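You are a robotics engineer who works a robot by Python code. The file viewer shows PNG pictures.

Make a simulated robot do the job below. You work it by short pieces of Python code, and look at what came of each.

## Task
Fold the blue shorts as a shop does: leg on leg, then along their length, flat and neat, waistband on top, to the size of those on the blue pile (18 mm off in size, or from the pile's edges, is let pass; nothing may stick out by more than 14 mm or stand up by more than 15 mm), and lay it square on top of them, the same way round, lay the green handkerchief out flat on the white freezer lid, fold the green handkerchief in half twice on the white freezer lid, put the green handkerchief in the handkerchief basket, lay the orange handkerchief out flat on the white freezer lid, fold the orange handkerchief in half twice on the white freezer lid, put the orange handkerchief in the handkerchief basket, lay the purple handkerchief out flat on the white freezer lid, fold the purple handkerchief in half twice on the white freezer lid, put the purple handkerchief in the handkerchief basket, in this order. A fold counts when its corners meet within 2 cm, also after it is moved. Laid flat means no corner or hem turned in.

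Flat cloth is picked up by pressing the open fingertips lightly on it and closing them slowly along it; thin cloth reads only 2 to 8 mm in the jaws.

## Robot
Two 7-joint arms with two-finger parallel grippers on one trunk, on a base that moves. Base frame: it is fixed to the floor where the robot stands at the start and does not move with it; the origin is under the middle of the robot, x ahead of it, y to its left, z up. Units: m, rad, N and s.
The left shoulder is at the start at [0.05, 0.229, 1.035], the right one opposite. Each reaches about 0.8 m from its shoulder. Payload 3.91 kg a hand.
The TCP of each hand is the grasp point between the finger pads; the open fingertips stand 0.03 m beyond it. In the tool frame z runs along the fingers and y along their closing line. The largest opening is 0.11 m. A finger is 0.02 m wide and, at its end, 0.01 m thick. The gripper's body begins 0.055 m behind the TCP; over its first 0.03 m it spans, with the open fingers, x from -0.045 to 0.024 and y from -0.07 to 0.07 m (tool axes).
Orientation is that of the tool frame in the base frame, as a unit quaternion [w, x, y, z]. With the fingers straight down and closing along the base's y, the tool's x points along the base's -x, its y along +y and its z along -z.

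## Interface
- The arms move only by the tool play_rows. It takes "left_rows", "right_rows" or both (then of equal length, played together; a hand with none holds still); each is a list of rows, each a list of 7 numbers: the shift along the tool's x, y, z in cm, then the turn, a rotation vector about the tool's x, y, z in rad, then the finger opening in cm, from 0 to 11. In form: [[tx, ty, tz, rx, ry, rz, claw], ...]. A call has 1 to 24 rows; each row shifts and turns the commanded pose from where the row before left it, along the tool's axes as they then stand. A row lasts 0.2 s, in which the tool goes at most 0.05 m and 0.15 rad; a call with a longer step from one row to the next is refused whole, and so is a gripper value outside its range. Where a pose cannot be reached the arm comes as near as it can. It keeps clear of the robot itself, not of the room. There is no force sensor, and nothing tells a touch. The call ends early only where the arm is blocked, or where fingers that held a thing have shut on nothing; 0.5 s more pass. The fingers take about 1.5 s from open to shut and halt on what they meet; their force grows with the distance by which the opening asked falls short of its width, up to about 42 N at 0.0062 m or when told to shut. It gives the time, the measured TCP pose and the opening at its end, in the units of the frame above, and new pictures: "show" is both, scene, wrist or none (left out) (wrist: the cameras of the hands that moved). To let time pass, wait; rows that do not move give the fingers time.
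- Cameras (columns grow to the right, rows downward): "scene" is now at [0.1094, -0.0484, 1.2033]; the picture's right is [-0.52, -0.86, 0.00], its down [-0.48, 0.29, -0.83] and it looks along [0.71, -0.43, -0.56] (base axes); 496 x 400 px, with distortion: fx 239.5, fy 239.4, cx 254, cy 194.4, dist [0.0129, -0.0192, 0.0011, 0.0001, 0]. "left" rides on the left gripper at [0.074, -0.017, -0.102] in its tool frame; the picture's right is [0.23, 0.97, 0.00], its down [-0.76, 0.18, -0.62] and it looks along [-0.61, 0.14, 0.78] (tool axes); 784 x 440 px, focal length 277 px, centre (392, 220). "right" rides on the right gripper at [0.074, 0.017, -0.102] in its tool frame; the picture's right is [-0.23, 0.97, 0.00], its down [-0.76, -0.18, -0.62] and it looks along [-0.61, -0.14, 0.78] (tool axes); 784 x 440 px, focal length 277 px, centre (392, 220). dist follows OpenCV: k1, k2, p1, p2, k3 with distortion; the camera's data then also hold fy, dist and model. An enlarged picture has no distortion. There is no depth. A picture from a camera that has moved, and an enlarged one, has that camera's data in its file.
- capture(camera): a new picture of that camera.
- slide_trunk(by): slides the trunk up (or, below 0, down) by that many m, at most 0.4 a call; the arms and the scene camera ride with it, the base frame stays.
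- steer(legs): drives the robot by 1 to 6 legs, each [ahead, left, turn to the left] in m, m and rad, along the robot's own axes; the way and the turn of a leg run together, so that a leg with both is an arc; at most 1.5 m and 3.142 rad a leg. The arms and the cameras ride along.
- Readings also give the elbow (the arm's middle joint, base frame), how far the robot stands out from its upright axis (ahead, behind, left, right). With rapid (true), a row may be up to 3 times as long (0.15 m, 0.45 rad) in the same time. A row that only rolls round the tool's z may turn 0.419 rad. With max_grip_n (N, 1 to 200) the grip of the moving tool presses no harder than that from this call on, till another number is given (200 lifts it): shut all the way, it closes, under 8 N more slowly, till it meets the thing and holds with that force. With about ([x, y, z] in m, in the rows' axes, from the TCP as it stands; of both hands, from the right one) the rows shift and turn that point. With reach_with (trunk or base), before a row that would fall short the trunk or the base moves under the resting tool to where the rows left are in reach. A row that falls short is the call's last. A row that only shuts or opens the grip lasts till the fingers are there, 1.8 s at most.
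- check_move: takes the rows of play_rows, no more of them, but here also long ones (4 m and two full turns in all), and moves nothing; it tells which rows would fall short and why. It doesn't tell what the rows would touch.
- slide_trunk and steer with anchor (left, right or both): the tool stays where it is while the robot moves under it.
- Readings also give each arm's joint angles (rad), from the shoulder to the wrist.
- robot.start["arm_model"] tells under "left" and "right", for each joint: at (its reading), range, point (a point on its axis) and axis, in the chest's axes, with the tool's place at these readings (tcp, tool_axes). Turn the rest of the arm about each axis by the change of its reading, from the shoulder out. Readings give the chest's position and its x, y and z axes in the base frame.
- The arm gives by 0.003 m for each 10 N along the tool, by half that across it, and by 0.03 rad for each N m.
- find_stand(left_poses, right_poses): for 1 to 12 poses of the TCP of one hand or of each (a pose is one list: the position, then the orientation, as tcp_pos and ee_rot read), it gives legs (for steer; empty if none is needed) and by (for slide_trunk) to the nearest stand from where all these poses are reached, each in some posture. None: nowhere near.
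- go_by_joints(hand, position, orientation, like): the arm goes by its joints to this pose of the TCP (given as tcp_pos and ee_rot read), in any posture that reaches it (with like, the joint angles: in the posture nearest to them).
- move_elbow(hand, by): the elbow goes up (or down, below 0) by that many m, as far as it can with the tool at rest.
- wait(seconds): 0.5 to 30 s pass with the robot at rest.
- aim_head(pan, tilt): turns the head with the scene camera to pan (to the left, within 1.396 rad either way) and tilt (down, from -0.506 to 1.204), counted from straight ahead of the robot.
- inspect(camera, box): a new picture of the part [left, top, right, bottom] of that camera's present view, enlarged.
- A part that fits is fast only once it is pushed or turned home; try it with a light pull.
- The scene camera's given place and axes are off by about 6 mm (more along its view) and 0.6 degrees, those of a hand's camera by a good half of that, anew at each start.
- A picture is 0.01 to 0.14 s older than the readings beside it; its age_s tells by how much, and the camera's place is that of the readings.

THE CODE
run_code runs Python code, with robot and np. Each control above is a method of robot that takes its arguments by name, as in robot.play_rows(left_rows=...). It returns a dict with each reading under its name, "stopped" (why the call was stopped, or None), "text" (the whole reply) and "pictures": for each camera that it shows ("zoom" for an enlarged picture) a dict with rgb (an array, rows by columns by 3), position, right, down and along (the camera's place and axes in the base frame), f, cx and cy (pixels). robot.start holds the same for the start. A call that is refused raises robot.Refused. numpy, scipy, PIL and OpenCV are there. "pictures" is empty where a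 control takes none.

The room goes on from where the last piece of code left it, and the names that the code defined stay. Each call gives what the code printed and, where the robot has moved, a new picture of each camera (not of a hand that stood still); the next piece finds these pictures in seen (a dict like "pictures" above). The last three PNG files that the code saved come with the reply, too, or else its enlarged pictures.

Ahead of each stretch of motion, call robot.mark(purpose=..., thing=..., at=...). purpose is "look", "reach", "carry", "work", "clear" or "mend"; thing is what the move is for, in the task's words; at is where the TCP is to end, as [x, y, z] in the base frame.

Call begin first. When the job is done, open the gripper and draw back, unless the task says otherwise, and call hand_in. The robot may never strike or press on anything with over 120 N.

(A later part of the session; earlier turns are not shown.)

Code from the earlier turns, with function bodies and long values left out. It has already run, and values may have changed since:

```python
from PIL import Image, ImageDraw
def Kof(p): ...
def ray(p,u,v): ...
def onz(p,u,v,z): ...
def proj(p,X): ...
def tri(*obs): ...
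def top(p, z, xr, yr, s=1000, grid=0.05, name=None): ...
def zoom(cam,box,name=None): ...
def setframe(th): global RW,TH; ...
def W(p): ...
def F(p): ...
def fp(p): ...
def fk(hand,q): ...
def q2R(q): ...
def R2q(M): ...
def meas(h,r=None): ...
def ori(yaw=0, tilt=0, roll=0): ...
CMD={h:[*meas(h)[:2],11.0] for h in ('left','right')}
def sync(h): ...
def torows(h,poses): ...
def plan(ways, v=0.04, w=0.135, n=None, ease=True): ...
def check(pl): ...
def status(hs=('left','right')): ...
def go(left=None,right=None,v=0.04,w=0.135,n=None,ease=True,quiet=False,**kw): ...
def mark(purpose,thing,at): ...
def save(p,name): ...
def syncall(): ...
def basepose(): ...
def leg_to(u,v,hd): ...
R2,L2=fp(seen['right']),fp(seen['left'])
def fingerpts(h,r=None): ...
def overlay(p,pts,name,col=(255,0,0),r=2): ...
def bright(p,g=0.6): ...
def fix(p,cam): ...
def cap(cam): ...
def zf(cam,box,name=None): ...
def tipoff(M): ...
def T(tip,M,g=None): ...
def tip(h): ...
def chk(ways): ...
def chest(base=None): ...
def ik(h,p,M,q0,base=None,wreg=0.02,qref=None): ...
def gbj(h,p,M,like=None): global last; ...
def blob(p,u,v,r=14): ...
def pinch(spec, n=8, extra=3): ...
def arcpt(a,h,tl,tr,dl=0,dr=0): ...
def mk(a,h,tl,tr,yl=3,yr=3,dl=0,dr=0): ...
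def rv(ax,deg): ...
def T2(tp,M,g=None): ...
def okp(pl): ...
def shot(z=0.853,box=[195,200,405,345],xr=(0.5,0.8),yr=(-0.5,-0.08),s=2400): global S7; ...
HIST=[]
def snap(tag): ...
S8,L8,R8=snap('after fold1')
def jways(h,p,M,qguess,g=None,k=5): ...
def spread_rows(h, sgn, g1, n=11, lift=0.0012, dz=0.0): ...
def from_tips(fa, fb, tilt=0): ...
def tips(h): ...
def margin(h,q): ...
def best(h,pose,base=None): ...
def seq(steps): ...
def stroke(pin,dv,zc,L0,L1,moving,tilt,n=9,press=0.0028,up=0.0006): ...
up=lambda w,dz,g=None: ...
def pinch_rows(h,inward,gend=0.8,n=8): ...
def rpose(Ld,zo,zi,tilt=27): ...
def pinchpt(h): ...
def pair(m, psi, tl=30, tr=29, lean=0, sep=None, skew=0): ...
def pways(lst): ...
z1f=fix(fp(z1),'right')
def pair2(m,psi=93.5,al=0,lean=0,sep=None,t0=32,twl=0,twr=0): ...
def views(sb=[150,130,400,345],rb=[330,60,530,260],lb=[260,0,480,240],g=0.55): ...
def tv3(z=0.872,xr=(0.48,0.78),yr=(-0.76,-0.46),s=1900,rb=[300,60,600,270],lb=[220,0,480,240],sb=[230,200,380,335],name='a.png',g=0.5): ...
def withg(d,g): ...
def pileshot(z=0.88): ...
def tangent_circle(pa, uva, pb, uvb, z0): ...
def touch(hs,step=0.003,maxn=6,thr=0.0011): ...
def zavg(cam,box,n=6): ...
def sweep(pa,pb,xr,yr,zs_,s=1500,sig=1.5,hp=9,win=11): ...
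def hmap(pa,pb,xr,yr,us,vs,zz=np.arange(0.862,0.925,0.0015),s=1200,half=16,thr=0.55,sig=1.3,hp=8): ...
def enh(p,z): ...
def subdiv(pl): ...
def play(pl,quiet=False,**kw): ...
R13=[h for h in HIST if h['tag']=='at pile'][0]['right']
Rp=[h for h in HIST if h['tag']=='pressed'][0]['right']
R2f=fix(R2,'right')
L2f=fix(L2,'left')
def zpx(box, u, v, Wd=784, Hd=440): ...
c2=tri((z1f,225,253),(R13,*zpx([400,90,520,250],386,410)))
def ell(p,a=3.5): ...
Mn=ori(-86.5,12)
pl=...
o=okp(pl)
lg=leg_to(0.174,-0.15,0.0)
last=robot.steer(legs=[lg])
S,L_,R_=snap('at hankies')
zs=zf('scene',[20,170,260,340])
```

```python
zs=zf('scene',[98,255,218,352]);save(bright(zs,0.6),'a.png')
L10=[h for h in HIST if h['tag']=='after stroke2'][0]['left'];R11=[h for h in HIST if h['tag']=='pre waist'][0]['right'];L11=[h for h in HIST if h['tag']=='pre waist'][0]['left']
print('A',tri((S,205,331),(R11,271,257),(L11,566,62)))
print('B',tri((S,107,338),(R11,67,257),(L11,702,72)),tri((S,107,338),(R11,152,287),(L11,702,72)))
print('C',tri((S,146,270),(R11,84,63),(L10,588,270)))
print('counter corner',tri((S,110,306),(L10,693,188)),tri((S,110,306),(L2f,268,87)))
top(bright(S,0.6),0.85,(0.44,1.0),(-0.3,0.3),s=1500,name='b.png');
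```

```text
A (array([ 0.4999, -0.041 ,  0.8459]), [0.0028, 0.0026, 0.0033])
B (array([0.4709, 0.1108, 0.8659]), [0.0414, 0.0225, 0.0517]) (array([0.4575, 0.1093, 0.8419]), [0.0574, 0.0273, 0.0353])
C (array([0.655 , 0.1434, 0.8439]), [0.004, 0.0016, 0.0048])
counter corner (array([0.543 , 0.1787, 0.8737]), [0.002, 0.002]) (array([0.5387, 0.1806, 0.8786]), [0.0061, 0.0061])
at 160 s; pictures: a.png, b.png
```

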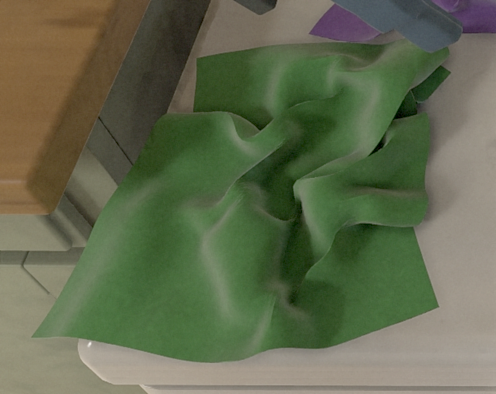

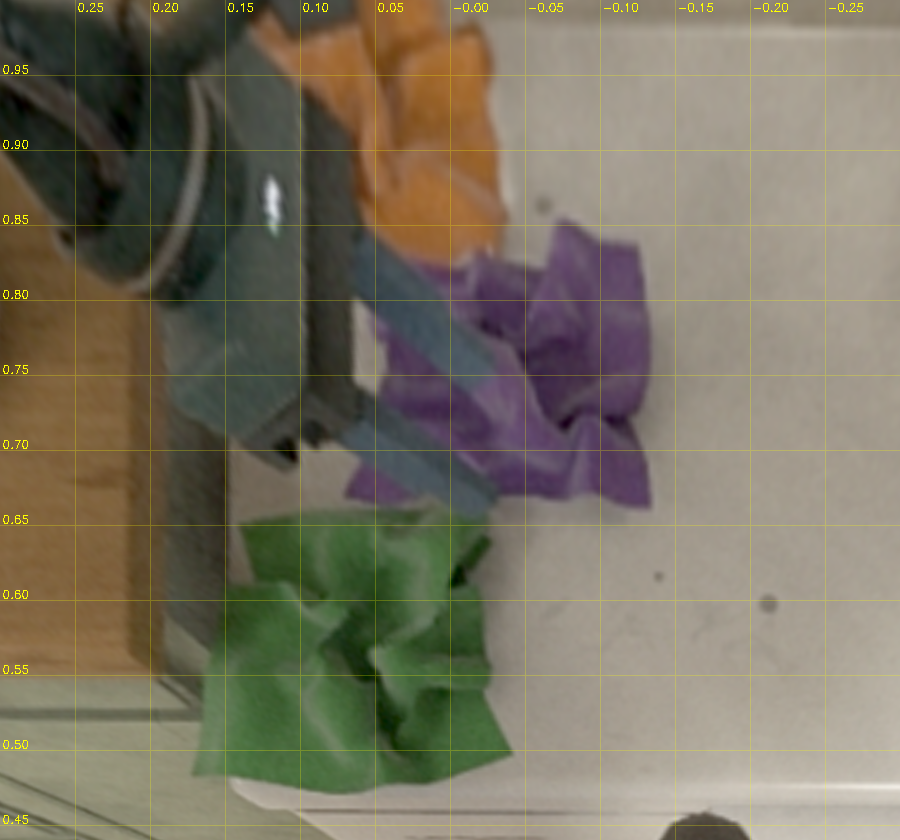

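```python
def hull(p,M,g):
    pts=[]
    for y in (-0.075,-0.035,0,0.035,0.075):
        for x,z in ((-0.02,-0.055),(0.024,-0.055),(-0.025,-0.10),(0.025,-0.10)): pts.append((x,y,z))
    for y in (-0.022,0.022):
        for z in (-0.055,-0.09): pts.append((-0.045,y,z))
    for a in np.arange(0,6.28,0.785):
        for z in (-0.12,-0.16,-0.2): pts.append((0.047*np.cos(a),0.047*np.sin(a),z))
    for x in (0.06,0.10):
        for y in (-0.035,0,0.035):
            for z in (-0.095,-0.135): pts.append((x,y,z))
    for s in (-1,1):
        for z,t in ((0.0,0.016),(-0.03,0.02)):
            for x in (-0.01,0.01): pts.append((x,s*(g/200+t),z))
    return p+np.array(pts)@M.T
BOX={'pile':((0.512,-0.73,0.8),(0.72,-0.498,0.903)),'counter':((0.535,0.175,0.8),(1.1,0.9,0.915)),'lid':((0.47,-0.735,0.7),(0.99,0.15,0.848)),
     'bk_near':((0.765,-0.72,0.8),(0.787,-0.512,0.928)),'bk_far':((0.965,-0.72,0.8),(0.99,-0.512,0.928)),'bk_left':((0.765,-0.532,0.8),(0.99,-0.512,0.928)),'bk_right':((0.765,-0.722,0.8),(0.99,-0.70,0.928)),
     'wall':((1.05,-1.0,0.8),(1.2,0.9,2)),'bowl':((0.66,0.26,0.8),(0.9,0.5,1.02))}
def clear(pl,lim=0.012):
    N=len(next(iter(pl.values())));worst={}
    for i in range(N):
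        H={h:hull(*(pl[h][i] if h in pl else CMD[h])) for h in ('left','right')}
        d=np.linalg.norm(H['left'][:,None]-H['right'][None],axis=2).min();worst['hands']=min(worst.get('hands',9),d-0.012)
        for h in pl:
            for k,(lo,hi) in BOX.items():
                q=np.maximum(np.array(lo)-H[h],H[h]-np.array(hi));d=np.where((q>0).any(1),np.linalg.norm(np.clip(q,0,None),axis=1),q.max(1)).min()
                worst[h+'-'+k]=min(worst.get(h+'-'+k,9),d)
    return {k:round(float(v),3) for k,v in worst.items() if v<lim or k=='hands'}
def run(pl,purpose,thing,force=False):
    o=okp(pl);c=clear(pl);print(o,len(next(iter(pl.values()))),c)
    if o!='ok' or (not force and min(c.values())<0.004): print('NOT RUN');return False
    mark(purpose,thing,pl['right' if 'right' in pl else 'left'][-1][0]);return play(pl)
A=np.array([0.4995,-0.041]);eAB=np.array([-0.36,0.93]);eAD=np.array([0.93,0.36])
cA=A+0.012*eAB+0.019*eAD
MRa=ori(111,30);MLa=ori(-90,10)
pl=plan({'left':[T((0.555,0.06,0.95),ori(-90,18),2),T((0.545,0.112,0.905),MLa,0.8)],'right':[T((0.53,-0.13,0.94),ori(104,35),3.5),T((*cA,0.885),MRa,2.7)]},v=0.035)
print(okp(pl),clear(pl))
for zc_ in (1.27,1.2):
    print(zc_,best('left',T((0.77,-0.18,0.86),ori(-90,20)),(0.176,-0.153,0,zc_)),best('right',T((0.77,-0.40,0.86),ori(90,12)),(0.176,-0.153,0,zc_)))
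```

```text
ok {'hands': 0.001}
1.27 (np.float64(0.25), array([ 1.18, -0.15, -1.37,  0.33, -1.61,  1.14, -1.18]), array([0.51, 0.01, 1.16])) (np.float64(0.74), array([ 1.17,  0.47, -1.42,  0.78, -1.58,  1.24, -1.32]), array([ 0.49, -0.51,  1.16]))
1.2 (np.float64(0.4), array([ 1.28, -0.01, -1.39,  0.66, -1.6 ,  1.24, -0.97]), array([0.52, 0.05, 1.11])) (np.float64(0.66), array([ 1.28,  0.56, -1.42,  0.96, -1.57,  1.35, -1.22]), array([ 0.49, -0.53,  1.12]))
at 160 s; pictures: scene
```

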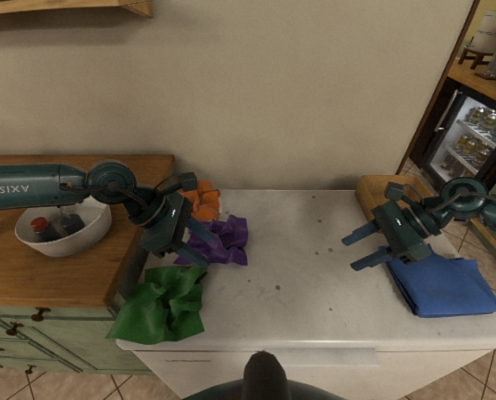

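```python
_hull=hull
def hull(p,M,g):
    H=(_hull(p,M,g)-p)@M;H[H[:,0]>0.099,0]=0.089;return p+H@M.T
mark('reach','green handkerchief',[0.59,-0.37,0.96])
last=robot.slide_trunk(by=-0.05);syncall()
MRa=ori(111,33);MLa=ori(-90,14)
pl=plan({'left':[T((0.56,0.07,0.94),ori(-90,20),2),T((0.548,0.112,0.905),MLa,0.8)],'right':[T((0.53,-0.13,0.93),ori(104,37),3.5),T((*cA,0.885),MRa,2.7)]},v=0.035)
if run(pl,'reach','green handkerchief'):
    zr=zf('right',[230,40,530,250]);save(bright(zr,0.55),'a.png')
    top(bright(zr,0.55),0.845,(0.46,0.6),(-0.08,0.06),s=5000,grid=0.01,name='b.png');
```

```text
ok 11 {'hands': 0.034}
left pos [0.5475 0.1107 0.9356] err mm [-0.5  0.2 -0.7] rot err 0.004 gap 0.0081 q [1.792, 1.194, -2.182, 2.079, -1.518, 0.995, -0.763] elb [0.3576 0.3591 1.237 ]
right pos [ 0.5159 -0.0303  0.9144] err mm [-0.1  0.9 -0.7] rot err 0.004 gap 0.027 q [1.269, 0.192, -1.702, 1.674, -1.607, 0.906, -0.525] elb [ 0.5201 -0.4212  1.125 ]
base [ 0.176  -0.1533] 0.0 chest z 1.2192 out [0.42, 0.3, 0.58, 0.32] t 164.5
at 165 s; pictures: scene, right, left, a.png, b.png
```

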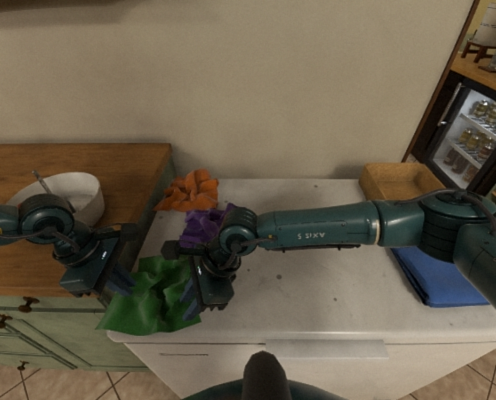

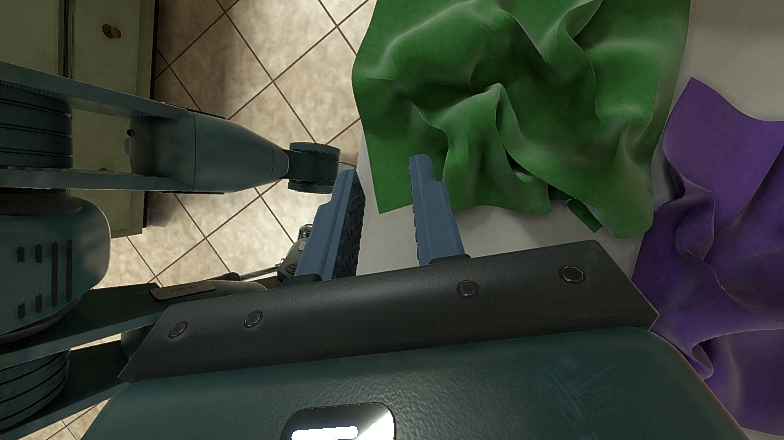

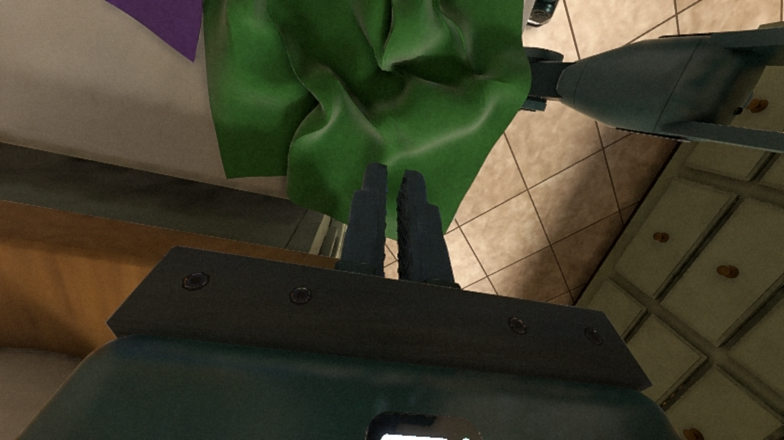

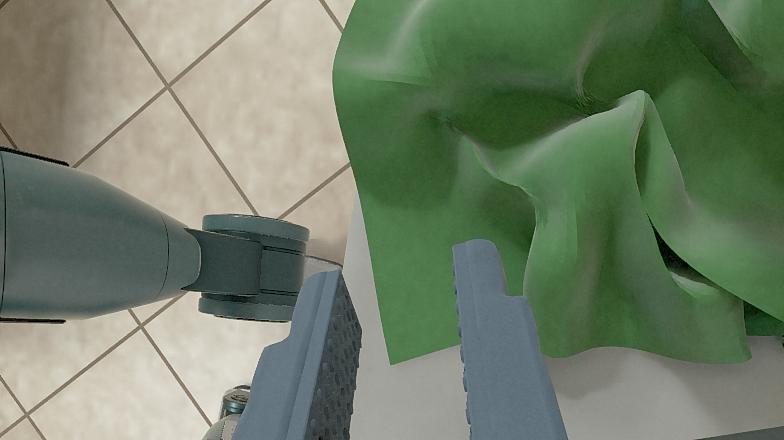

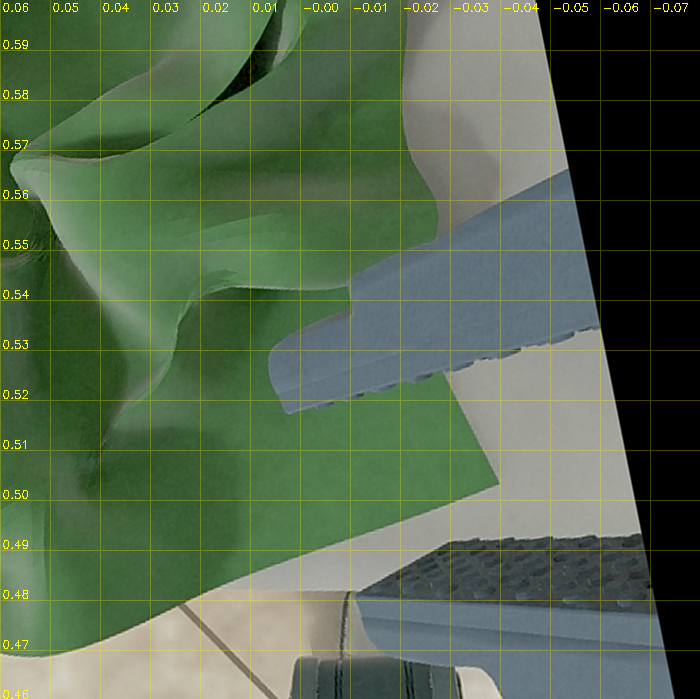

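```python
A=np.array([0.503,-0.040]);eAB=np.array([-0.37,0.93]);eAD=np.array([0.93,0.37])
cA=A+0.011*eAB+0.019*eAD
pl=plan({'left':[T((0.548,0.112,0.872),MLa,0.8),T((0.548,0.112,0.854),MLa,0.8)],'right':[T((*cA,0.862),MRa,2.6),T((*cA,0.8445),MRa,2.6)]},v=0.012)
if run(pl,'reach','green handkerchief',force=True):
    print(touch(['left','right'],step=0.002,thr=0.0013))
    zr=zf('right',[270,90,490,250]);save(bright(zr,0.55),'a.png')
```

```text
ok 5 {'hands': 0.032}
left pos [0.5479 0.1103 0.885 ] err mm [-0.1 -0.2 -0.3] rot err 0.005 gap 0.0081 q [1.602, 1.15, -2.133, 2.005, -1.613, 0.899, -0.761] elb [0.3715 0.3532 1.2129]
right pos [ 0.52   -0.0307  0.8762] err mm [0.2 0.3 1.6] rot err 0.007 gap 0.0241 q [1.201, 0.178, -1.737, 1.592, -1.621, 0.852, -0.604] elb [ 0.5134 -0.4172  1.1041]
base [ 0.176  -0.1533] 0.0 chest z 1.2191 out [0.43, 0.3, 0.58, 0.32] t 166.1
left tip [0.5479 0.1117 0.8537] err -0.3
right tip [ 0.5168 -0.0223  0.8462] err 1.6
left tip [0.548  0.1117 0.8537] err 1.7
{'left': np.float64(0.8537147368294664), 'right': np.float64(0.8461939677942573)}
at 167 s; pictures: scene, right, left, a.png
```

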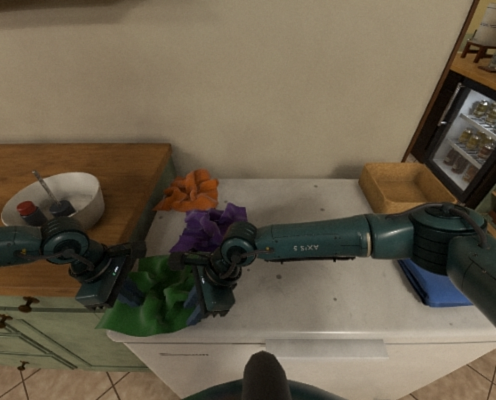

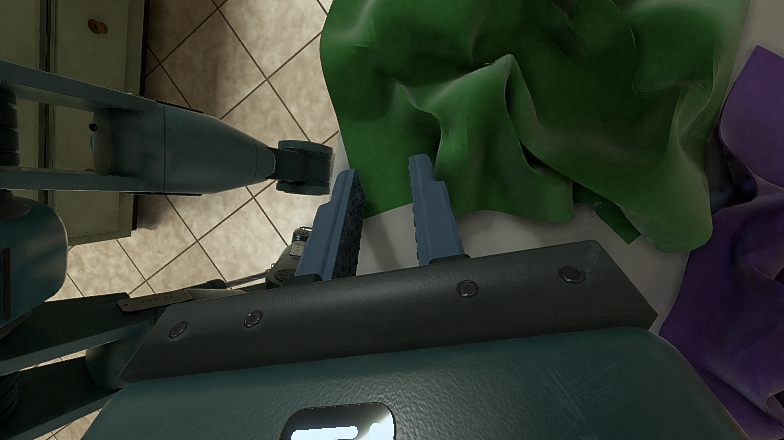

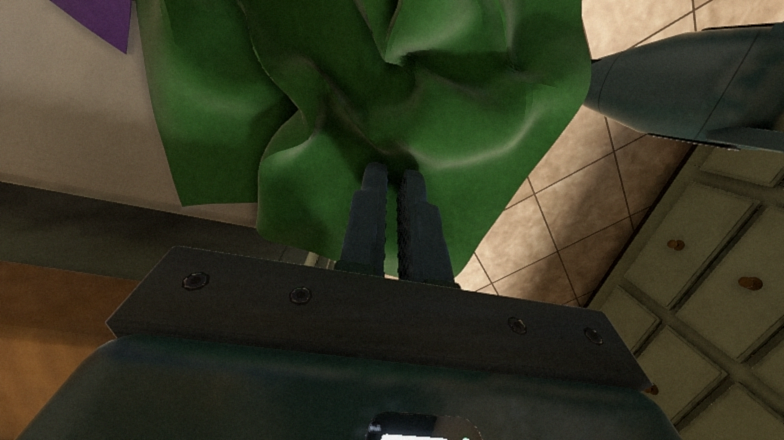

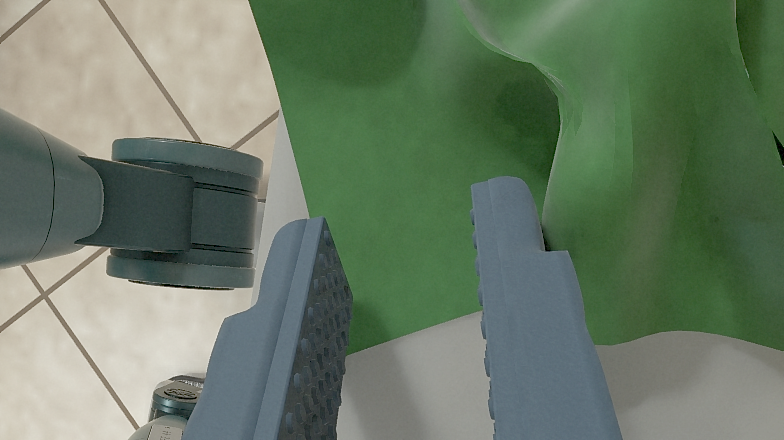

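```python
CMD['right'][0]=CMD['right'][0]
rows=pinch_rows('right',[*eAD,0],0.3,n=7);rows=[(p-[0,0,0.0008],M,g) for p,M,g in rows]
mark('work','green handkerchief',rows[-1][0]);play({'right':rows})
zr=zf('right',[270,90,490,250]);save(bright(zr,0.55),'a.png')
```

```text
right pos [ 0.5305 -0.0259  0.8762] err mm [0.1 0.8 2.6] rot err 0.003 gap 0.0 q [1.203, 0.155, -1.724, 1.539, -1.595, 0.869, -0.648] elb [ 0.5136 -0.4097  1.1051]
base [ 0.176  -0.1533] 0.0 chest z 1.219 out [0.44, 0.3, 0.58, 0.31] t 173.2
at 173 s; pictures: scene, right, a.png
```

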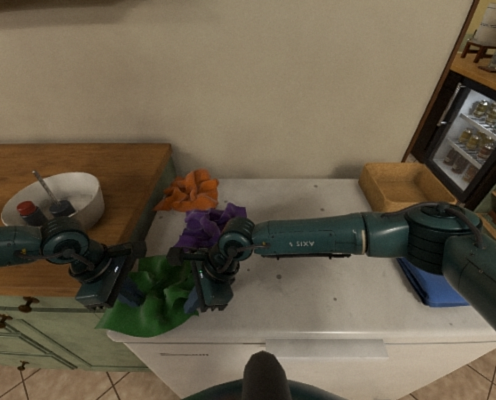

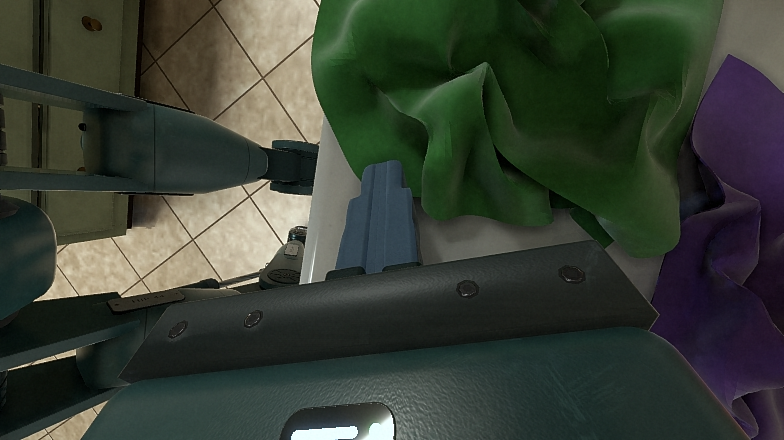

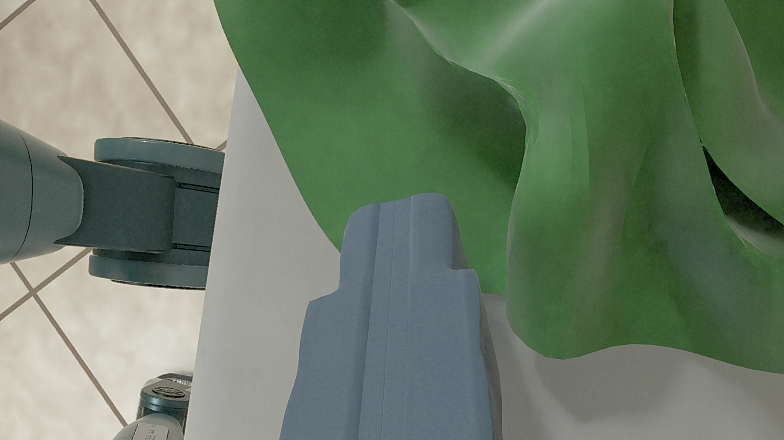

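```python
pL,ML_,gL=CMD['left'];pR,MR_,gR=CMD['right']
pl=seq([({'left':[(pL+[0.022,-0.098,0],ML_,gL)],'right':[(pR+[0.0,-0.118,0.0008],MR_,gR)]},dict(v=0.012)),
        ({'left':[(pL+[0.022,-0.098,0.03],ML_,gL),T((0.53,0.085,0.915),ori(-90,3),4)],'right':[(pR+[0,-0.12,0.03],MR_,0.5),T((0.535,-0.15,0.907),ori(100,5),4)]},dict(v=0.02))])
def hview(h,ctr,half=0.07,z=None,s=3500,g=0.55,box=None):
    z=z or {'left':0.853,'right':0.8455}[h];p=zf(h,box or ([230,70,560,290] if h=='left' else [220,70,550,290]))
    return top(bright(p,g),z,(ctr[0]-half,ctr[0]+half),(ctr[1]-half,ctr[1]+half),s=s,grid=0.01*2)
def hviews(cl,cr,**kw): Image.fromarray(np.hstack([hview('left',cl,**kw),hview('right',cr,**kw)])).save('b.png')
def sview(xr=(0.46,0.86),yr=(-0.48,0.16),z=0.847,s=1500,name='a.png',grid=0.02):
    S=cap('scene');uv=proj(S,[[u,v,zz] for u in xr for v in yr for zz in (z,z+0.03)])
    lo=np.clip(uv.min(0),0,[495,399]);hi=np.clip(uv.max(0),0,[495,399]);p=zf('scene',[lo[0],lo[1],hi[0],hi[1]])
    top(bright(p,0.6),z,xr,yr,s=s,grid=grid,name=name);return p
if run(pl,'carry','green handkerchief'):
    sview(xr=(0.46,0.76),yr=(-0.22,0.16),s=2200);hviews((0.53,0.08),(0.53,-0.14))
```

```text
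ok 16 {'hands': 0.03}
right pos [ 0.5343 -0.1447  0.9379] err mm [0.2 0.2 0.3] rot err 0.007 gap 0.04 q [1.504, 0.295, -1.808, 1.883, -1.705, 1.264, -0.134] elb [ 0.528  -0.4533  1.196 ]
left pos [0.53   0.0821 0.9448] err mm [-0.   0.3 -0.4] rot err 0.004 gap 0.0406 q [1.745, 1.061, -2.094, 2.196, -1.702, 1.173, -0.44] elb [0.3945 0.3388 1.24  ]
base [ 0.176  -0.1533] 0.0 chest z 1.2209 out [0.42, 0.3, 0.56, 0.36] t 176.9
at 177 s; pictures: scene, right, left, a.png, b.png
```

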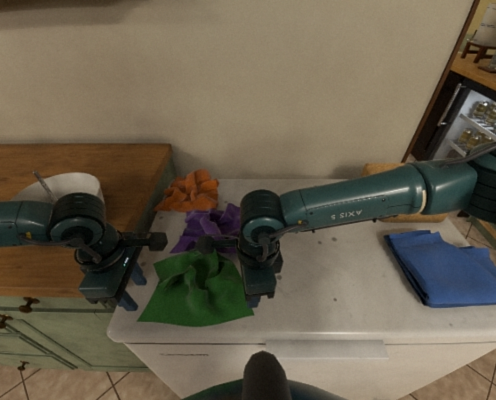

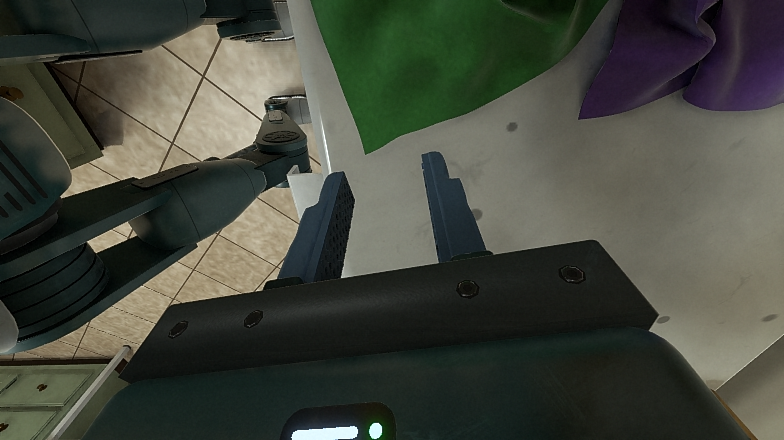

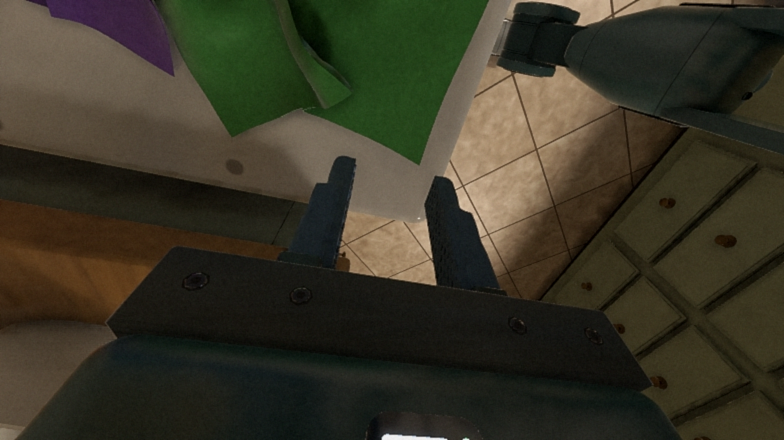

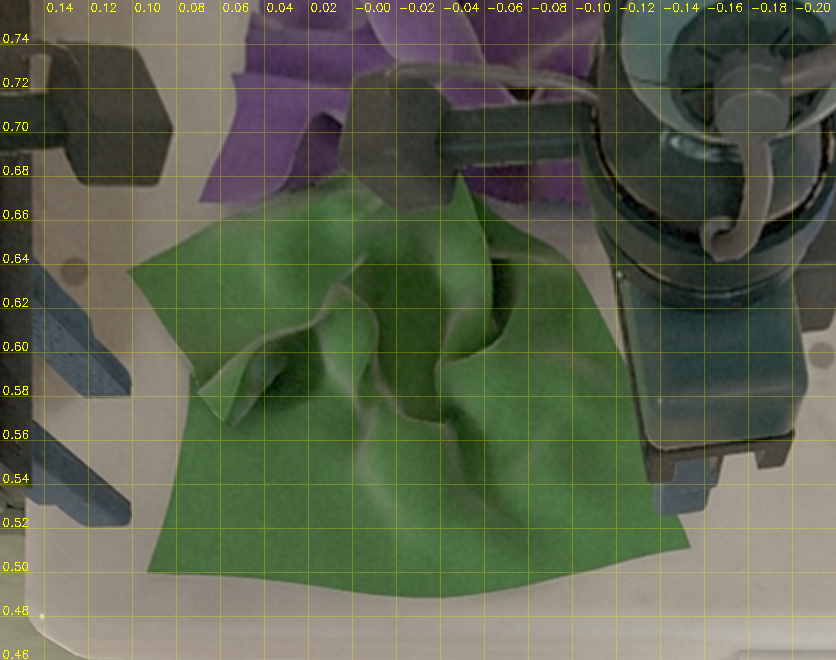

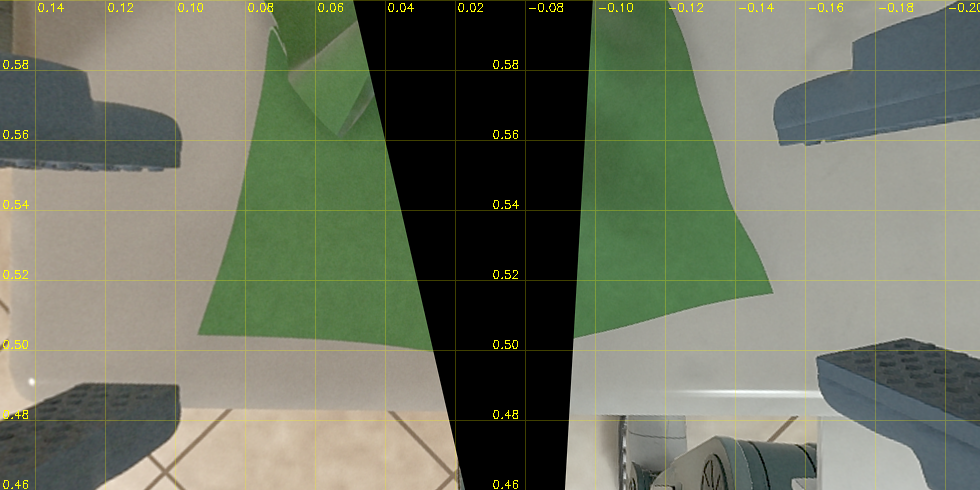

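```python
ZC={'left':0.8535,'right':0.846}   # fingertip height on one layer, as each arm reckons it
def tp(Mref,fi,fo,tilt=0):
    a=from_tips(fi,fo,tilt);b=from_tips(fo,fi,tilt)
    return a if np.trace(Mref.T@a[1])>np.trace(Mref.T@b[1]) else b
def zgeo(corner,e,d,along=0.013,depth=0.030,out=0.002):
    # corner; e: along the pushed edge; d: closing direction into the cloth -> inner fingertip, direction, start distance
    e=np.array(e,float);e/=np.linalg.norm(e);d=np.array(d,float);d/=np.linalg.norm(d)
    return dict(inn=np.array(corner)+along*e+(depth+0.005)*d,d=d,L=depth+out+0.01)
def zpose(h,G,Ld,dz=0,lam=0.035,tilt=0,Mref=None,z=None):
    z=(ZC[h] if z is None else z)+0.009*abs(np.sin(np.radians(tilt)))
    return tp(CMD[h][1] if Mref is None else Mref,(*G['inn'],z+dz),(*(G['inn']-G['d']*Ld),z+dz-lam*Ld),tilt)
def zclose(h,G,n=6,dz=None,lam=0.035,tilt=0,z=None,gend=0.002):
    rows=[]
    for i in range(1,n+1):
        Ld=G['L']+(0.01-G['L'])*i/n;p,M,g=zpose(h,G,max(Ld,0.01+gend),dz,lam,tilt,z=z);rows.append((p,M,(Ld-0.01)*100))
    return rows
GB=zgeo((0.5045,0.0935),(-0.04,-1),(0.985,-0.17));GA=zgeo((0.5165,-0.1505),(-0.18,0.98),(0.965,0.26))
pl=plan({h:[zpose(h,G,G['L'],0.018),zpose(h,G,G['L'],-0.002)] for h,G in (('left',GB),('right',GA))},v=0.014)
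if run(pl,'reach','green handkerchief',force=True):
    print(tips('left'),tips('right'));hviews(GB['inn'],GA['inn'],half=0.05,s=4900)
```

```text
ok 5 {'hands': 0.015}
left pos [0.5165 0.0777 0.883 ] err mm [-0.3 -0.6  2.3] rot err 0.005 gap 0.0333 q [1.559, 0.995, -2.128, 2.168, -1.951, 1.096, -0.471] elb [0.4122 0.3271 1.2108]
right pos [ 0.5269 -0.1338  0.8767] err mm [0.2 0.6 3.5] rot err 0.007 gap 0.0328 q [1.424, 0.171, -1.934, 1.78, -1.845, 1.229, -0.148] elb [ 0.5307 -0.4152  1.1712]
base [ 0.176  -0.1533] 0.0 chest z 1.2239 out [0.41, 0.3, 0.55, 0.32] t 178.3
(array([0.5388, 0.0737, 0.8538]), array([0.4961, 0.0812, 0.8523])) (array([ 0.5074, -0.1393,  0.8459]), array([ 0.5486, -0.1281,  0.8475]))
at 178 s; pictures: scene, right, left, b.png
```

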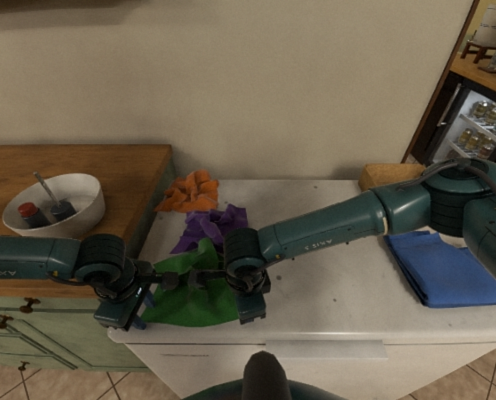

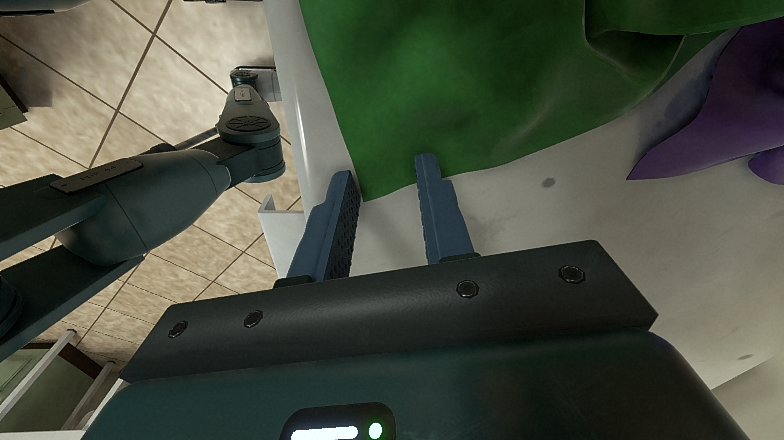

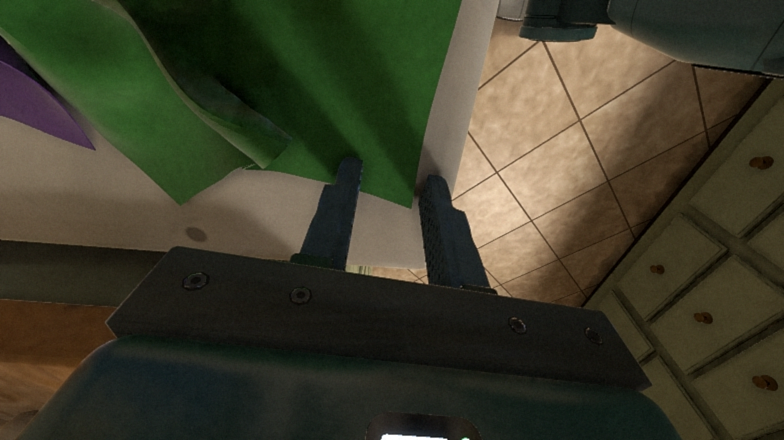

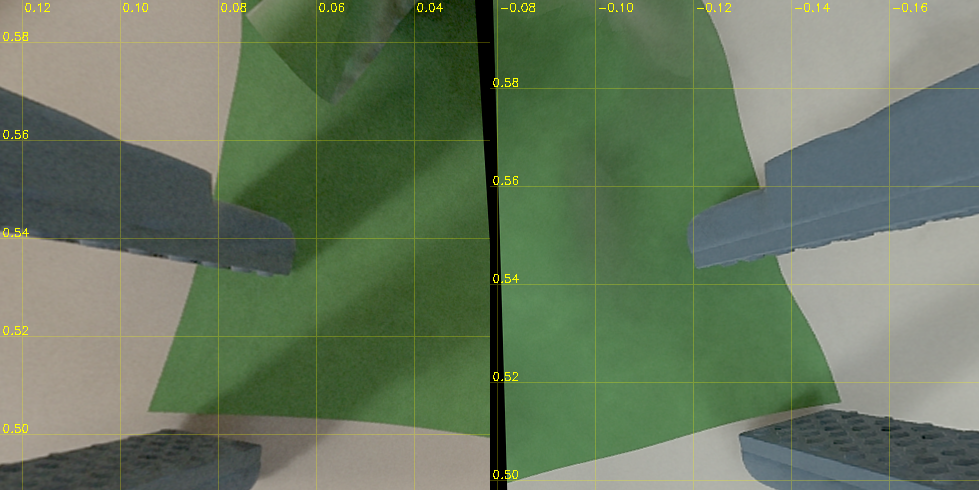

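```python
pl={'left':zclose('left',GB,dz=-0.0022),'right':zclose('right',GA,dz=-0.0012)}
mark('work','green handkerchief',pl['right'][-1][0]);play(pl)
save(bright(zf('left',[300,110,500,250]),0.5),'a.png');save(bright(zf('right',[280,110,480,250]),0.5),'b.png')
```

```text
left pos [0.5314 0.0755 0.8832] err mm [-0.1 -0.2  2.1] rot err 0.005 gap 0.0049 q [1.56, 0.969, -2.108, 2.117, -1.913, 1.093, -0.503] elb [0.4183 0.3219 1.21  ]
right pos [ 0.541  -0.1301  0.8763] err mm [-0.2  0.3  1.7] rot err 0.002 gap 0.0 q [1.422, 0.162, -1.922, 1.728, -1.822, 1.222, -0.194] elb [ 0.531  -0.4131  1.17  ]
base [ 0.176  -0.1533] 0.0 chest z 1.2228 out [0.42, 0.3, 0.54, 0.32] t 179.7
at 180 s; pictures: scene, right, left, a.png, b.png
```

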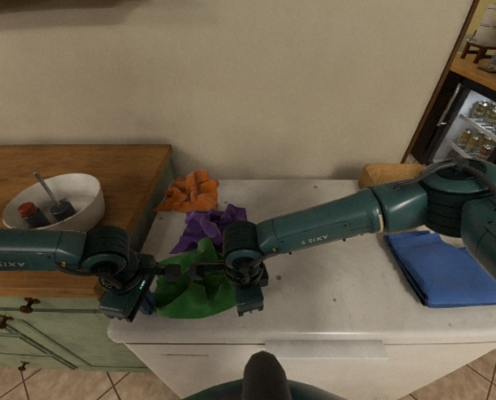

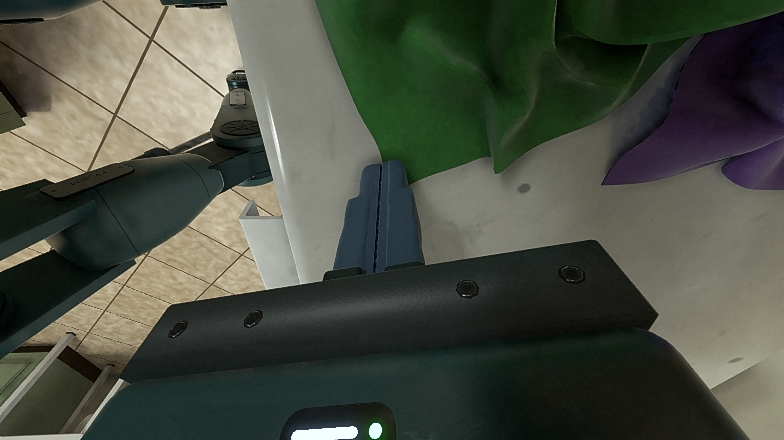

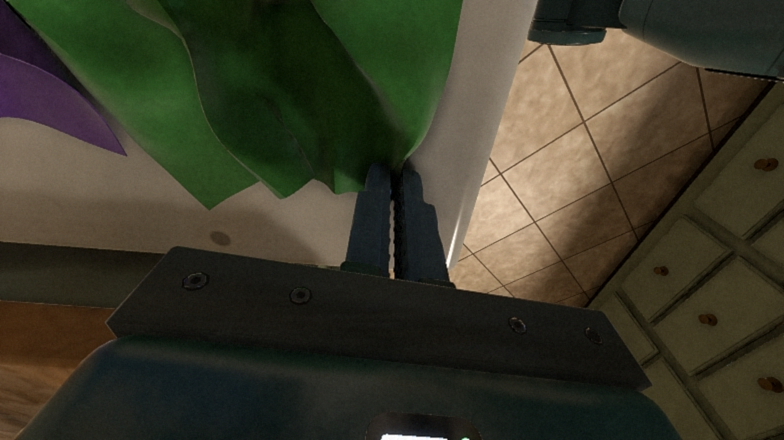

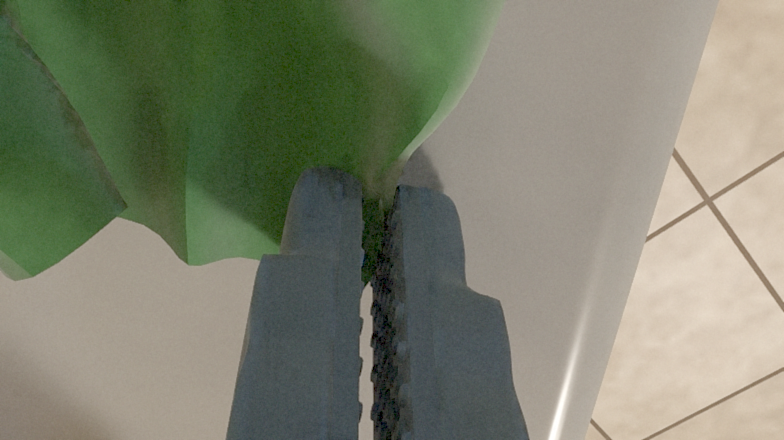

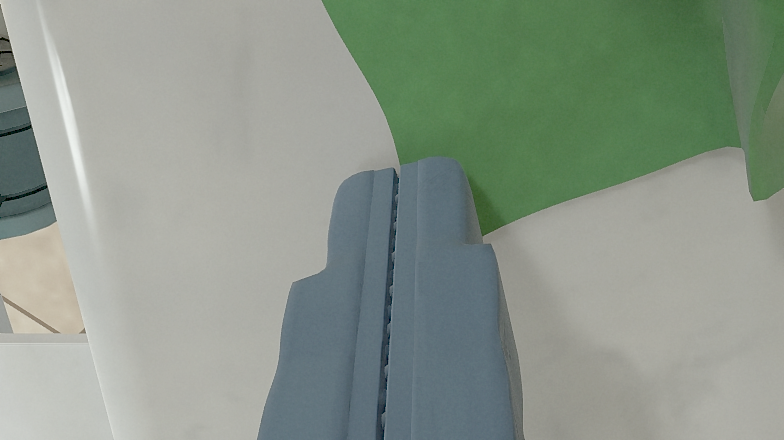

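```python
zr=zf('right',[280,110,480,250])
ZC['right']=0.847
p1,p2,p3,p4=[onz(zr,*uv,0.847)[:2] for uv in [(400,165),(383,105),(483,236),(600,193)]]
print(p1,p2,p3,p4)
def isect(a,b,c,d):
    t=np.linalg.solve(np.array([b-a,c-d]).T,c-a)[0];return a+t*(b-a)
A=isect(p1,p2,p3,p4);print(A,tips('right'))
```

```text
[ 0.5411 -0.1197] [ 0.5383 -0.1094] [ 0.5557 -0.1331] [ 0.5751 -0.1245]
[ 0.5459 -0.1375] (array([ 0.5371, -0.1311,  0.8461]), array([ 0.5468, -0.1286,  0.8465]))
at 180 s; pictures: 449_zoom.png
```

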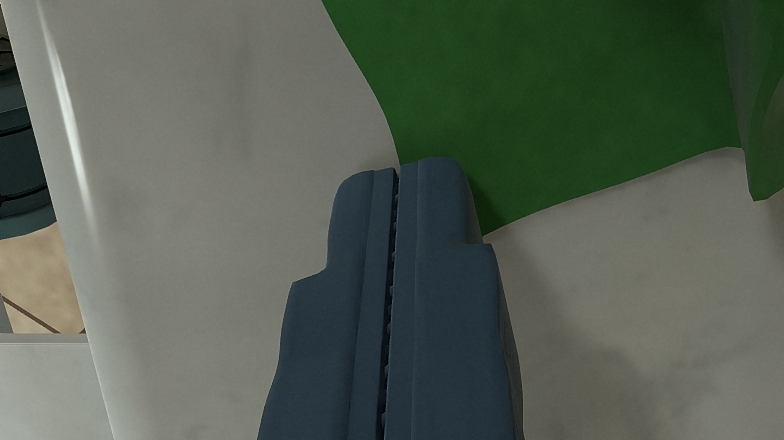

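```python
import inspect as _i
status()
p=cap('scene'); save(p,'a.png')
p=cap('right'); save(bright(p,1.0),'b.png') if False else save(p,'b.png')
p=cap('left'); save(p,'c.png')
```

```text
left pos [0.5314 0.0755 0.8832] err mm [-0.1 -0.2  2.1] rot err 0.005 gap 0.0049 q [1.56, 0.969, -2.108, 2.117, -1.913, 1.093, -0.503] elb [0.4183 0.3219 1.21  ]
right pos [ 0.541  -0.1301  0.8763] err mm [-0.2  0.3  1.7] rot err 0.002 gap 0.0 q [1.422, 0.162, -1.922, 1.728, -1.822, 1.222, -0.194] elb [ 0.531  -0.4131  1.17  ]
base [ 0.176  -0.1533] 0.0 chest z 1.2228 out [0.42, 0.3, 0.54, 0.32] t 179.7
at 180 s; pictures: a.png, b.png, c.png
```

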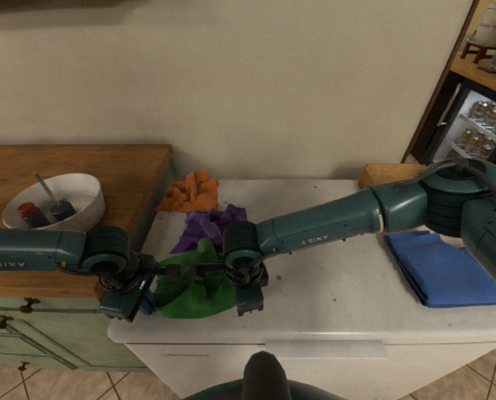

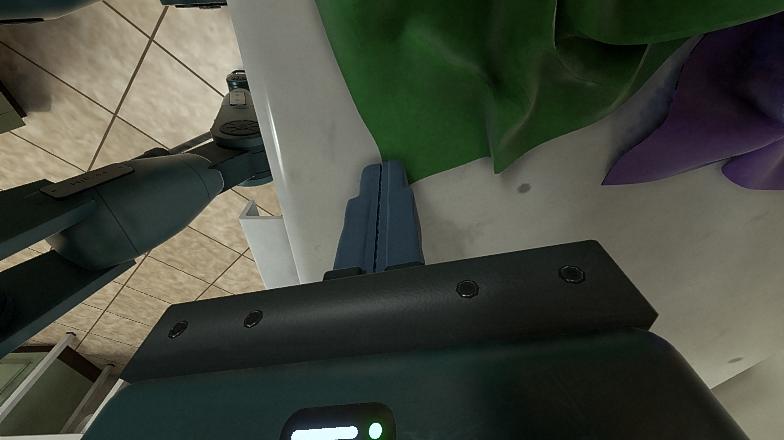

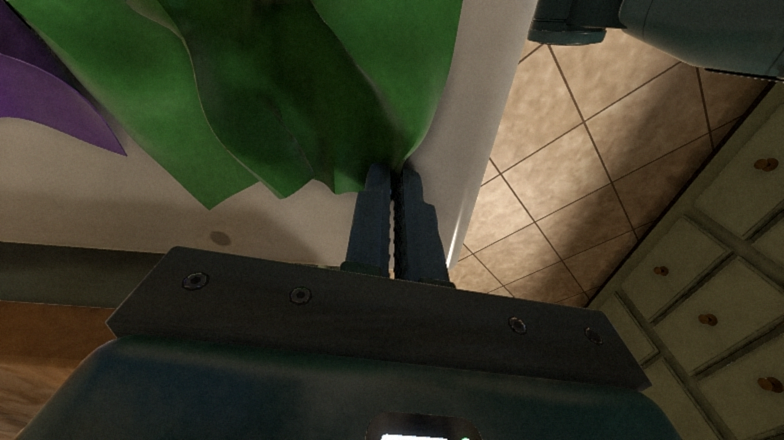

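```python
print(BOX)
p=zf('right',[280,60,540,240],'a.png')
save(bright(p,0.6),'a.png')
p=zf('left',[260,60,520,240],'b.png')
save(bright(p,0.6),'b.png')
print(tips('right'),tips('left'))
```

```text
{'pile': ((0.512, -0.73, 0.8), (0.72, -0.498, 0.903)), 'counter': ((0.535, 0.175, 0.8), (1.1, 0.9, 0.915)), 'lid': ((0.47, -0.735, 0.7), (0.99, 0.15, 0.848)), 'bk_near': ((0.765, -0.72, 0.8), (0.787, -0.512, 0.928)), 'bk_far': ((0.965, -0.72, 0.8), (0.99, -0.512, 0.928)), 'bk_left': ((0.765, -0.532, 0.8), (0.99, -0.512, 0.928)), 'bk_right': ((0.765, -0.722, 0.8), (0.99, -0.7, 0.928)), 'wall': ((1.05, -1.0, 0.8), (1.2, 0.9, 2)), 'bowl': ((0.66, 0.26, 0.8), (0.9, 0.5, 1.02))}
(array([ 0.5371, -0.1311,  0.8461]), array([ 0.5468, -0.1286,  0.8465])) (array([0.5397, 0.074 , 0.8535]), array([0.5251, 0.0765, 0.853 ]))
at 180 s; pictures: a.png, b.png
```

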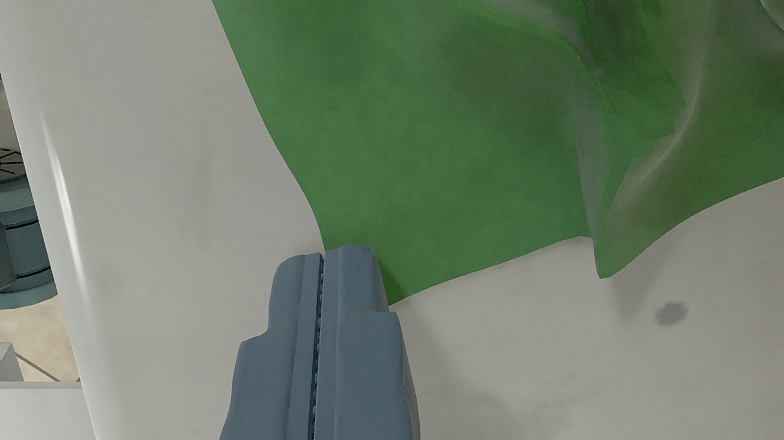

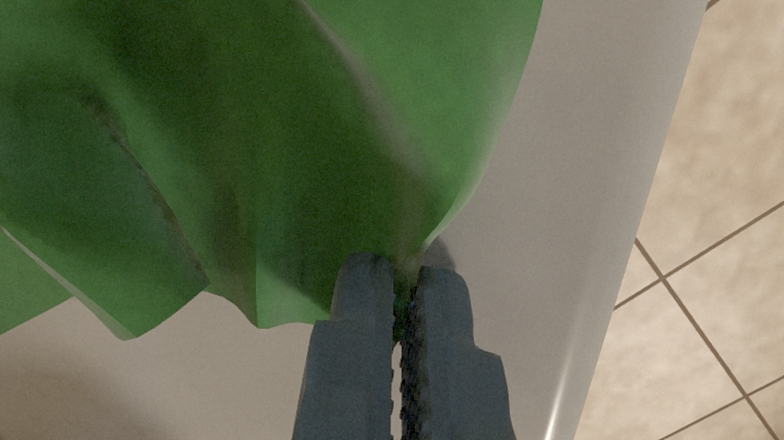

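```python
A=np.array([0.546,-0.1375])
GA=zgeo(A,(-0.26,0.97),(0.96,0.28),along=0.013,depth=0.028,out=0.003)
P=zpose('right',GA,GA['L'],dz=-0.0045,lam=0.005)
c=CMD['right']
pl=seq([({'right':[(c[0]+np.array([0,0,0.008]),c[1],0.6),up(P,0.012)]},dict(v=0.01,n=6)),({'right':[P]},dict(n=3))])
run(pl,'mend','green handkerchief')
p=zf('right',[280,60,540,240]);save(bright(p,0.6),'a.png');print(tips('right'))
```

```text
ok 9 {'hands': 0.004}
right pos [ 0.555  -0.1214  0.8765] err mm [0.5 0.1 4.1] rot err 0.005 gap 0.031 q [1.414, 0.133, -1.901, 1.637, -1.766, 1.23, -0.291] elb [ 0.5311 -0.4046  1.1679]
base [ 0.176  -0.1533] 0.0 chest z 1.223 out [0.44, 0.3, 0.54, 0.31] t 181.7
(array([ 0.5355, -0.127 ,  0.8463]), array([ 0.5749, -0.1155,  0.8467]))
at 182 s; pictures: scene, right, a.png
```

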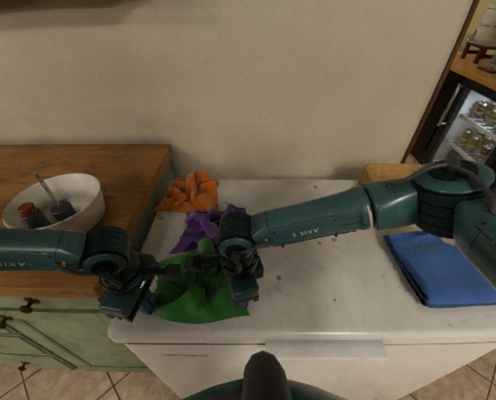

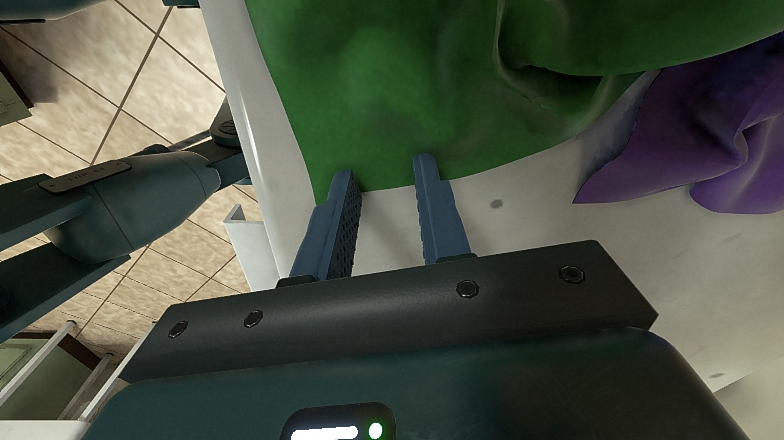

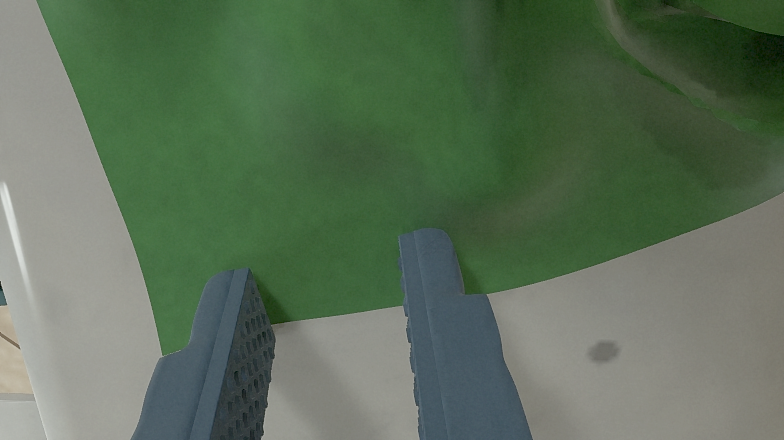

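```python
mark('reach','green handkerchief',CMD['right'][0])
rows=zclose('right',GA,n=8,dz=-0.0045,lam=-0.008)
play({'right':rows[:3]})
p=zf('right',[280,60,540,240]);save(bright(p,0.6),'a.png');print(tips('right'))
```

```text
right pos [ 0.5607 -0.1195  0.8762] err mm [0.2 0.2 3.6] rot err 0.002 gap 0.0183 q [1.41, 0.122, -1.894, 1.599, -1.74, 1.237, -0.326] elb [ 0.5315 -0.4     1.1672]
base [ 0.176  -0.1533] 0.0 chest z 1.2228 out [0.44, 0.3, 0.54, 0.31] t 182.7
(array([ 0.5469, -0.1235,  0.8463]), array([ 0.574 , -0.1156,  0.8461]))
at 183 s; pictures: scene, right, a.png
```

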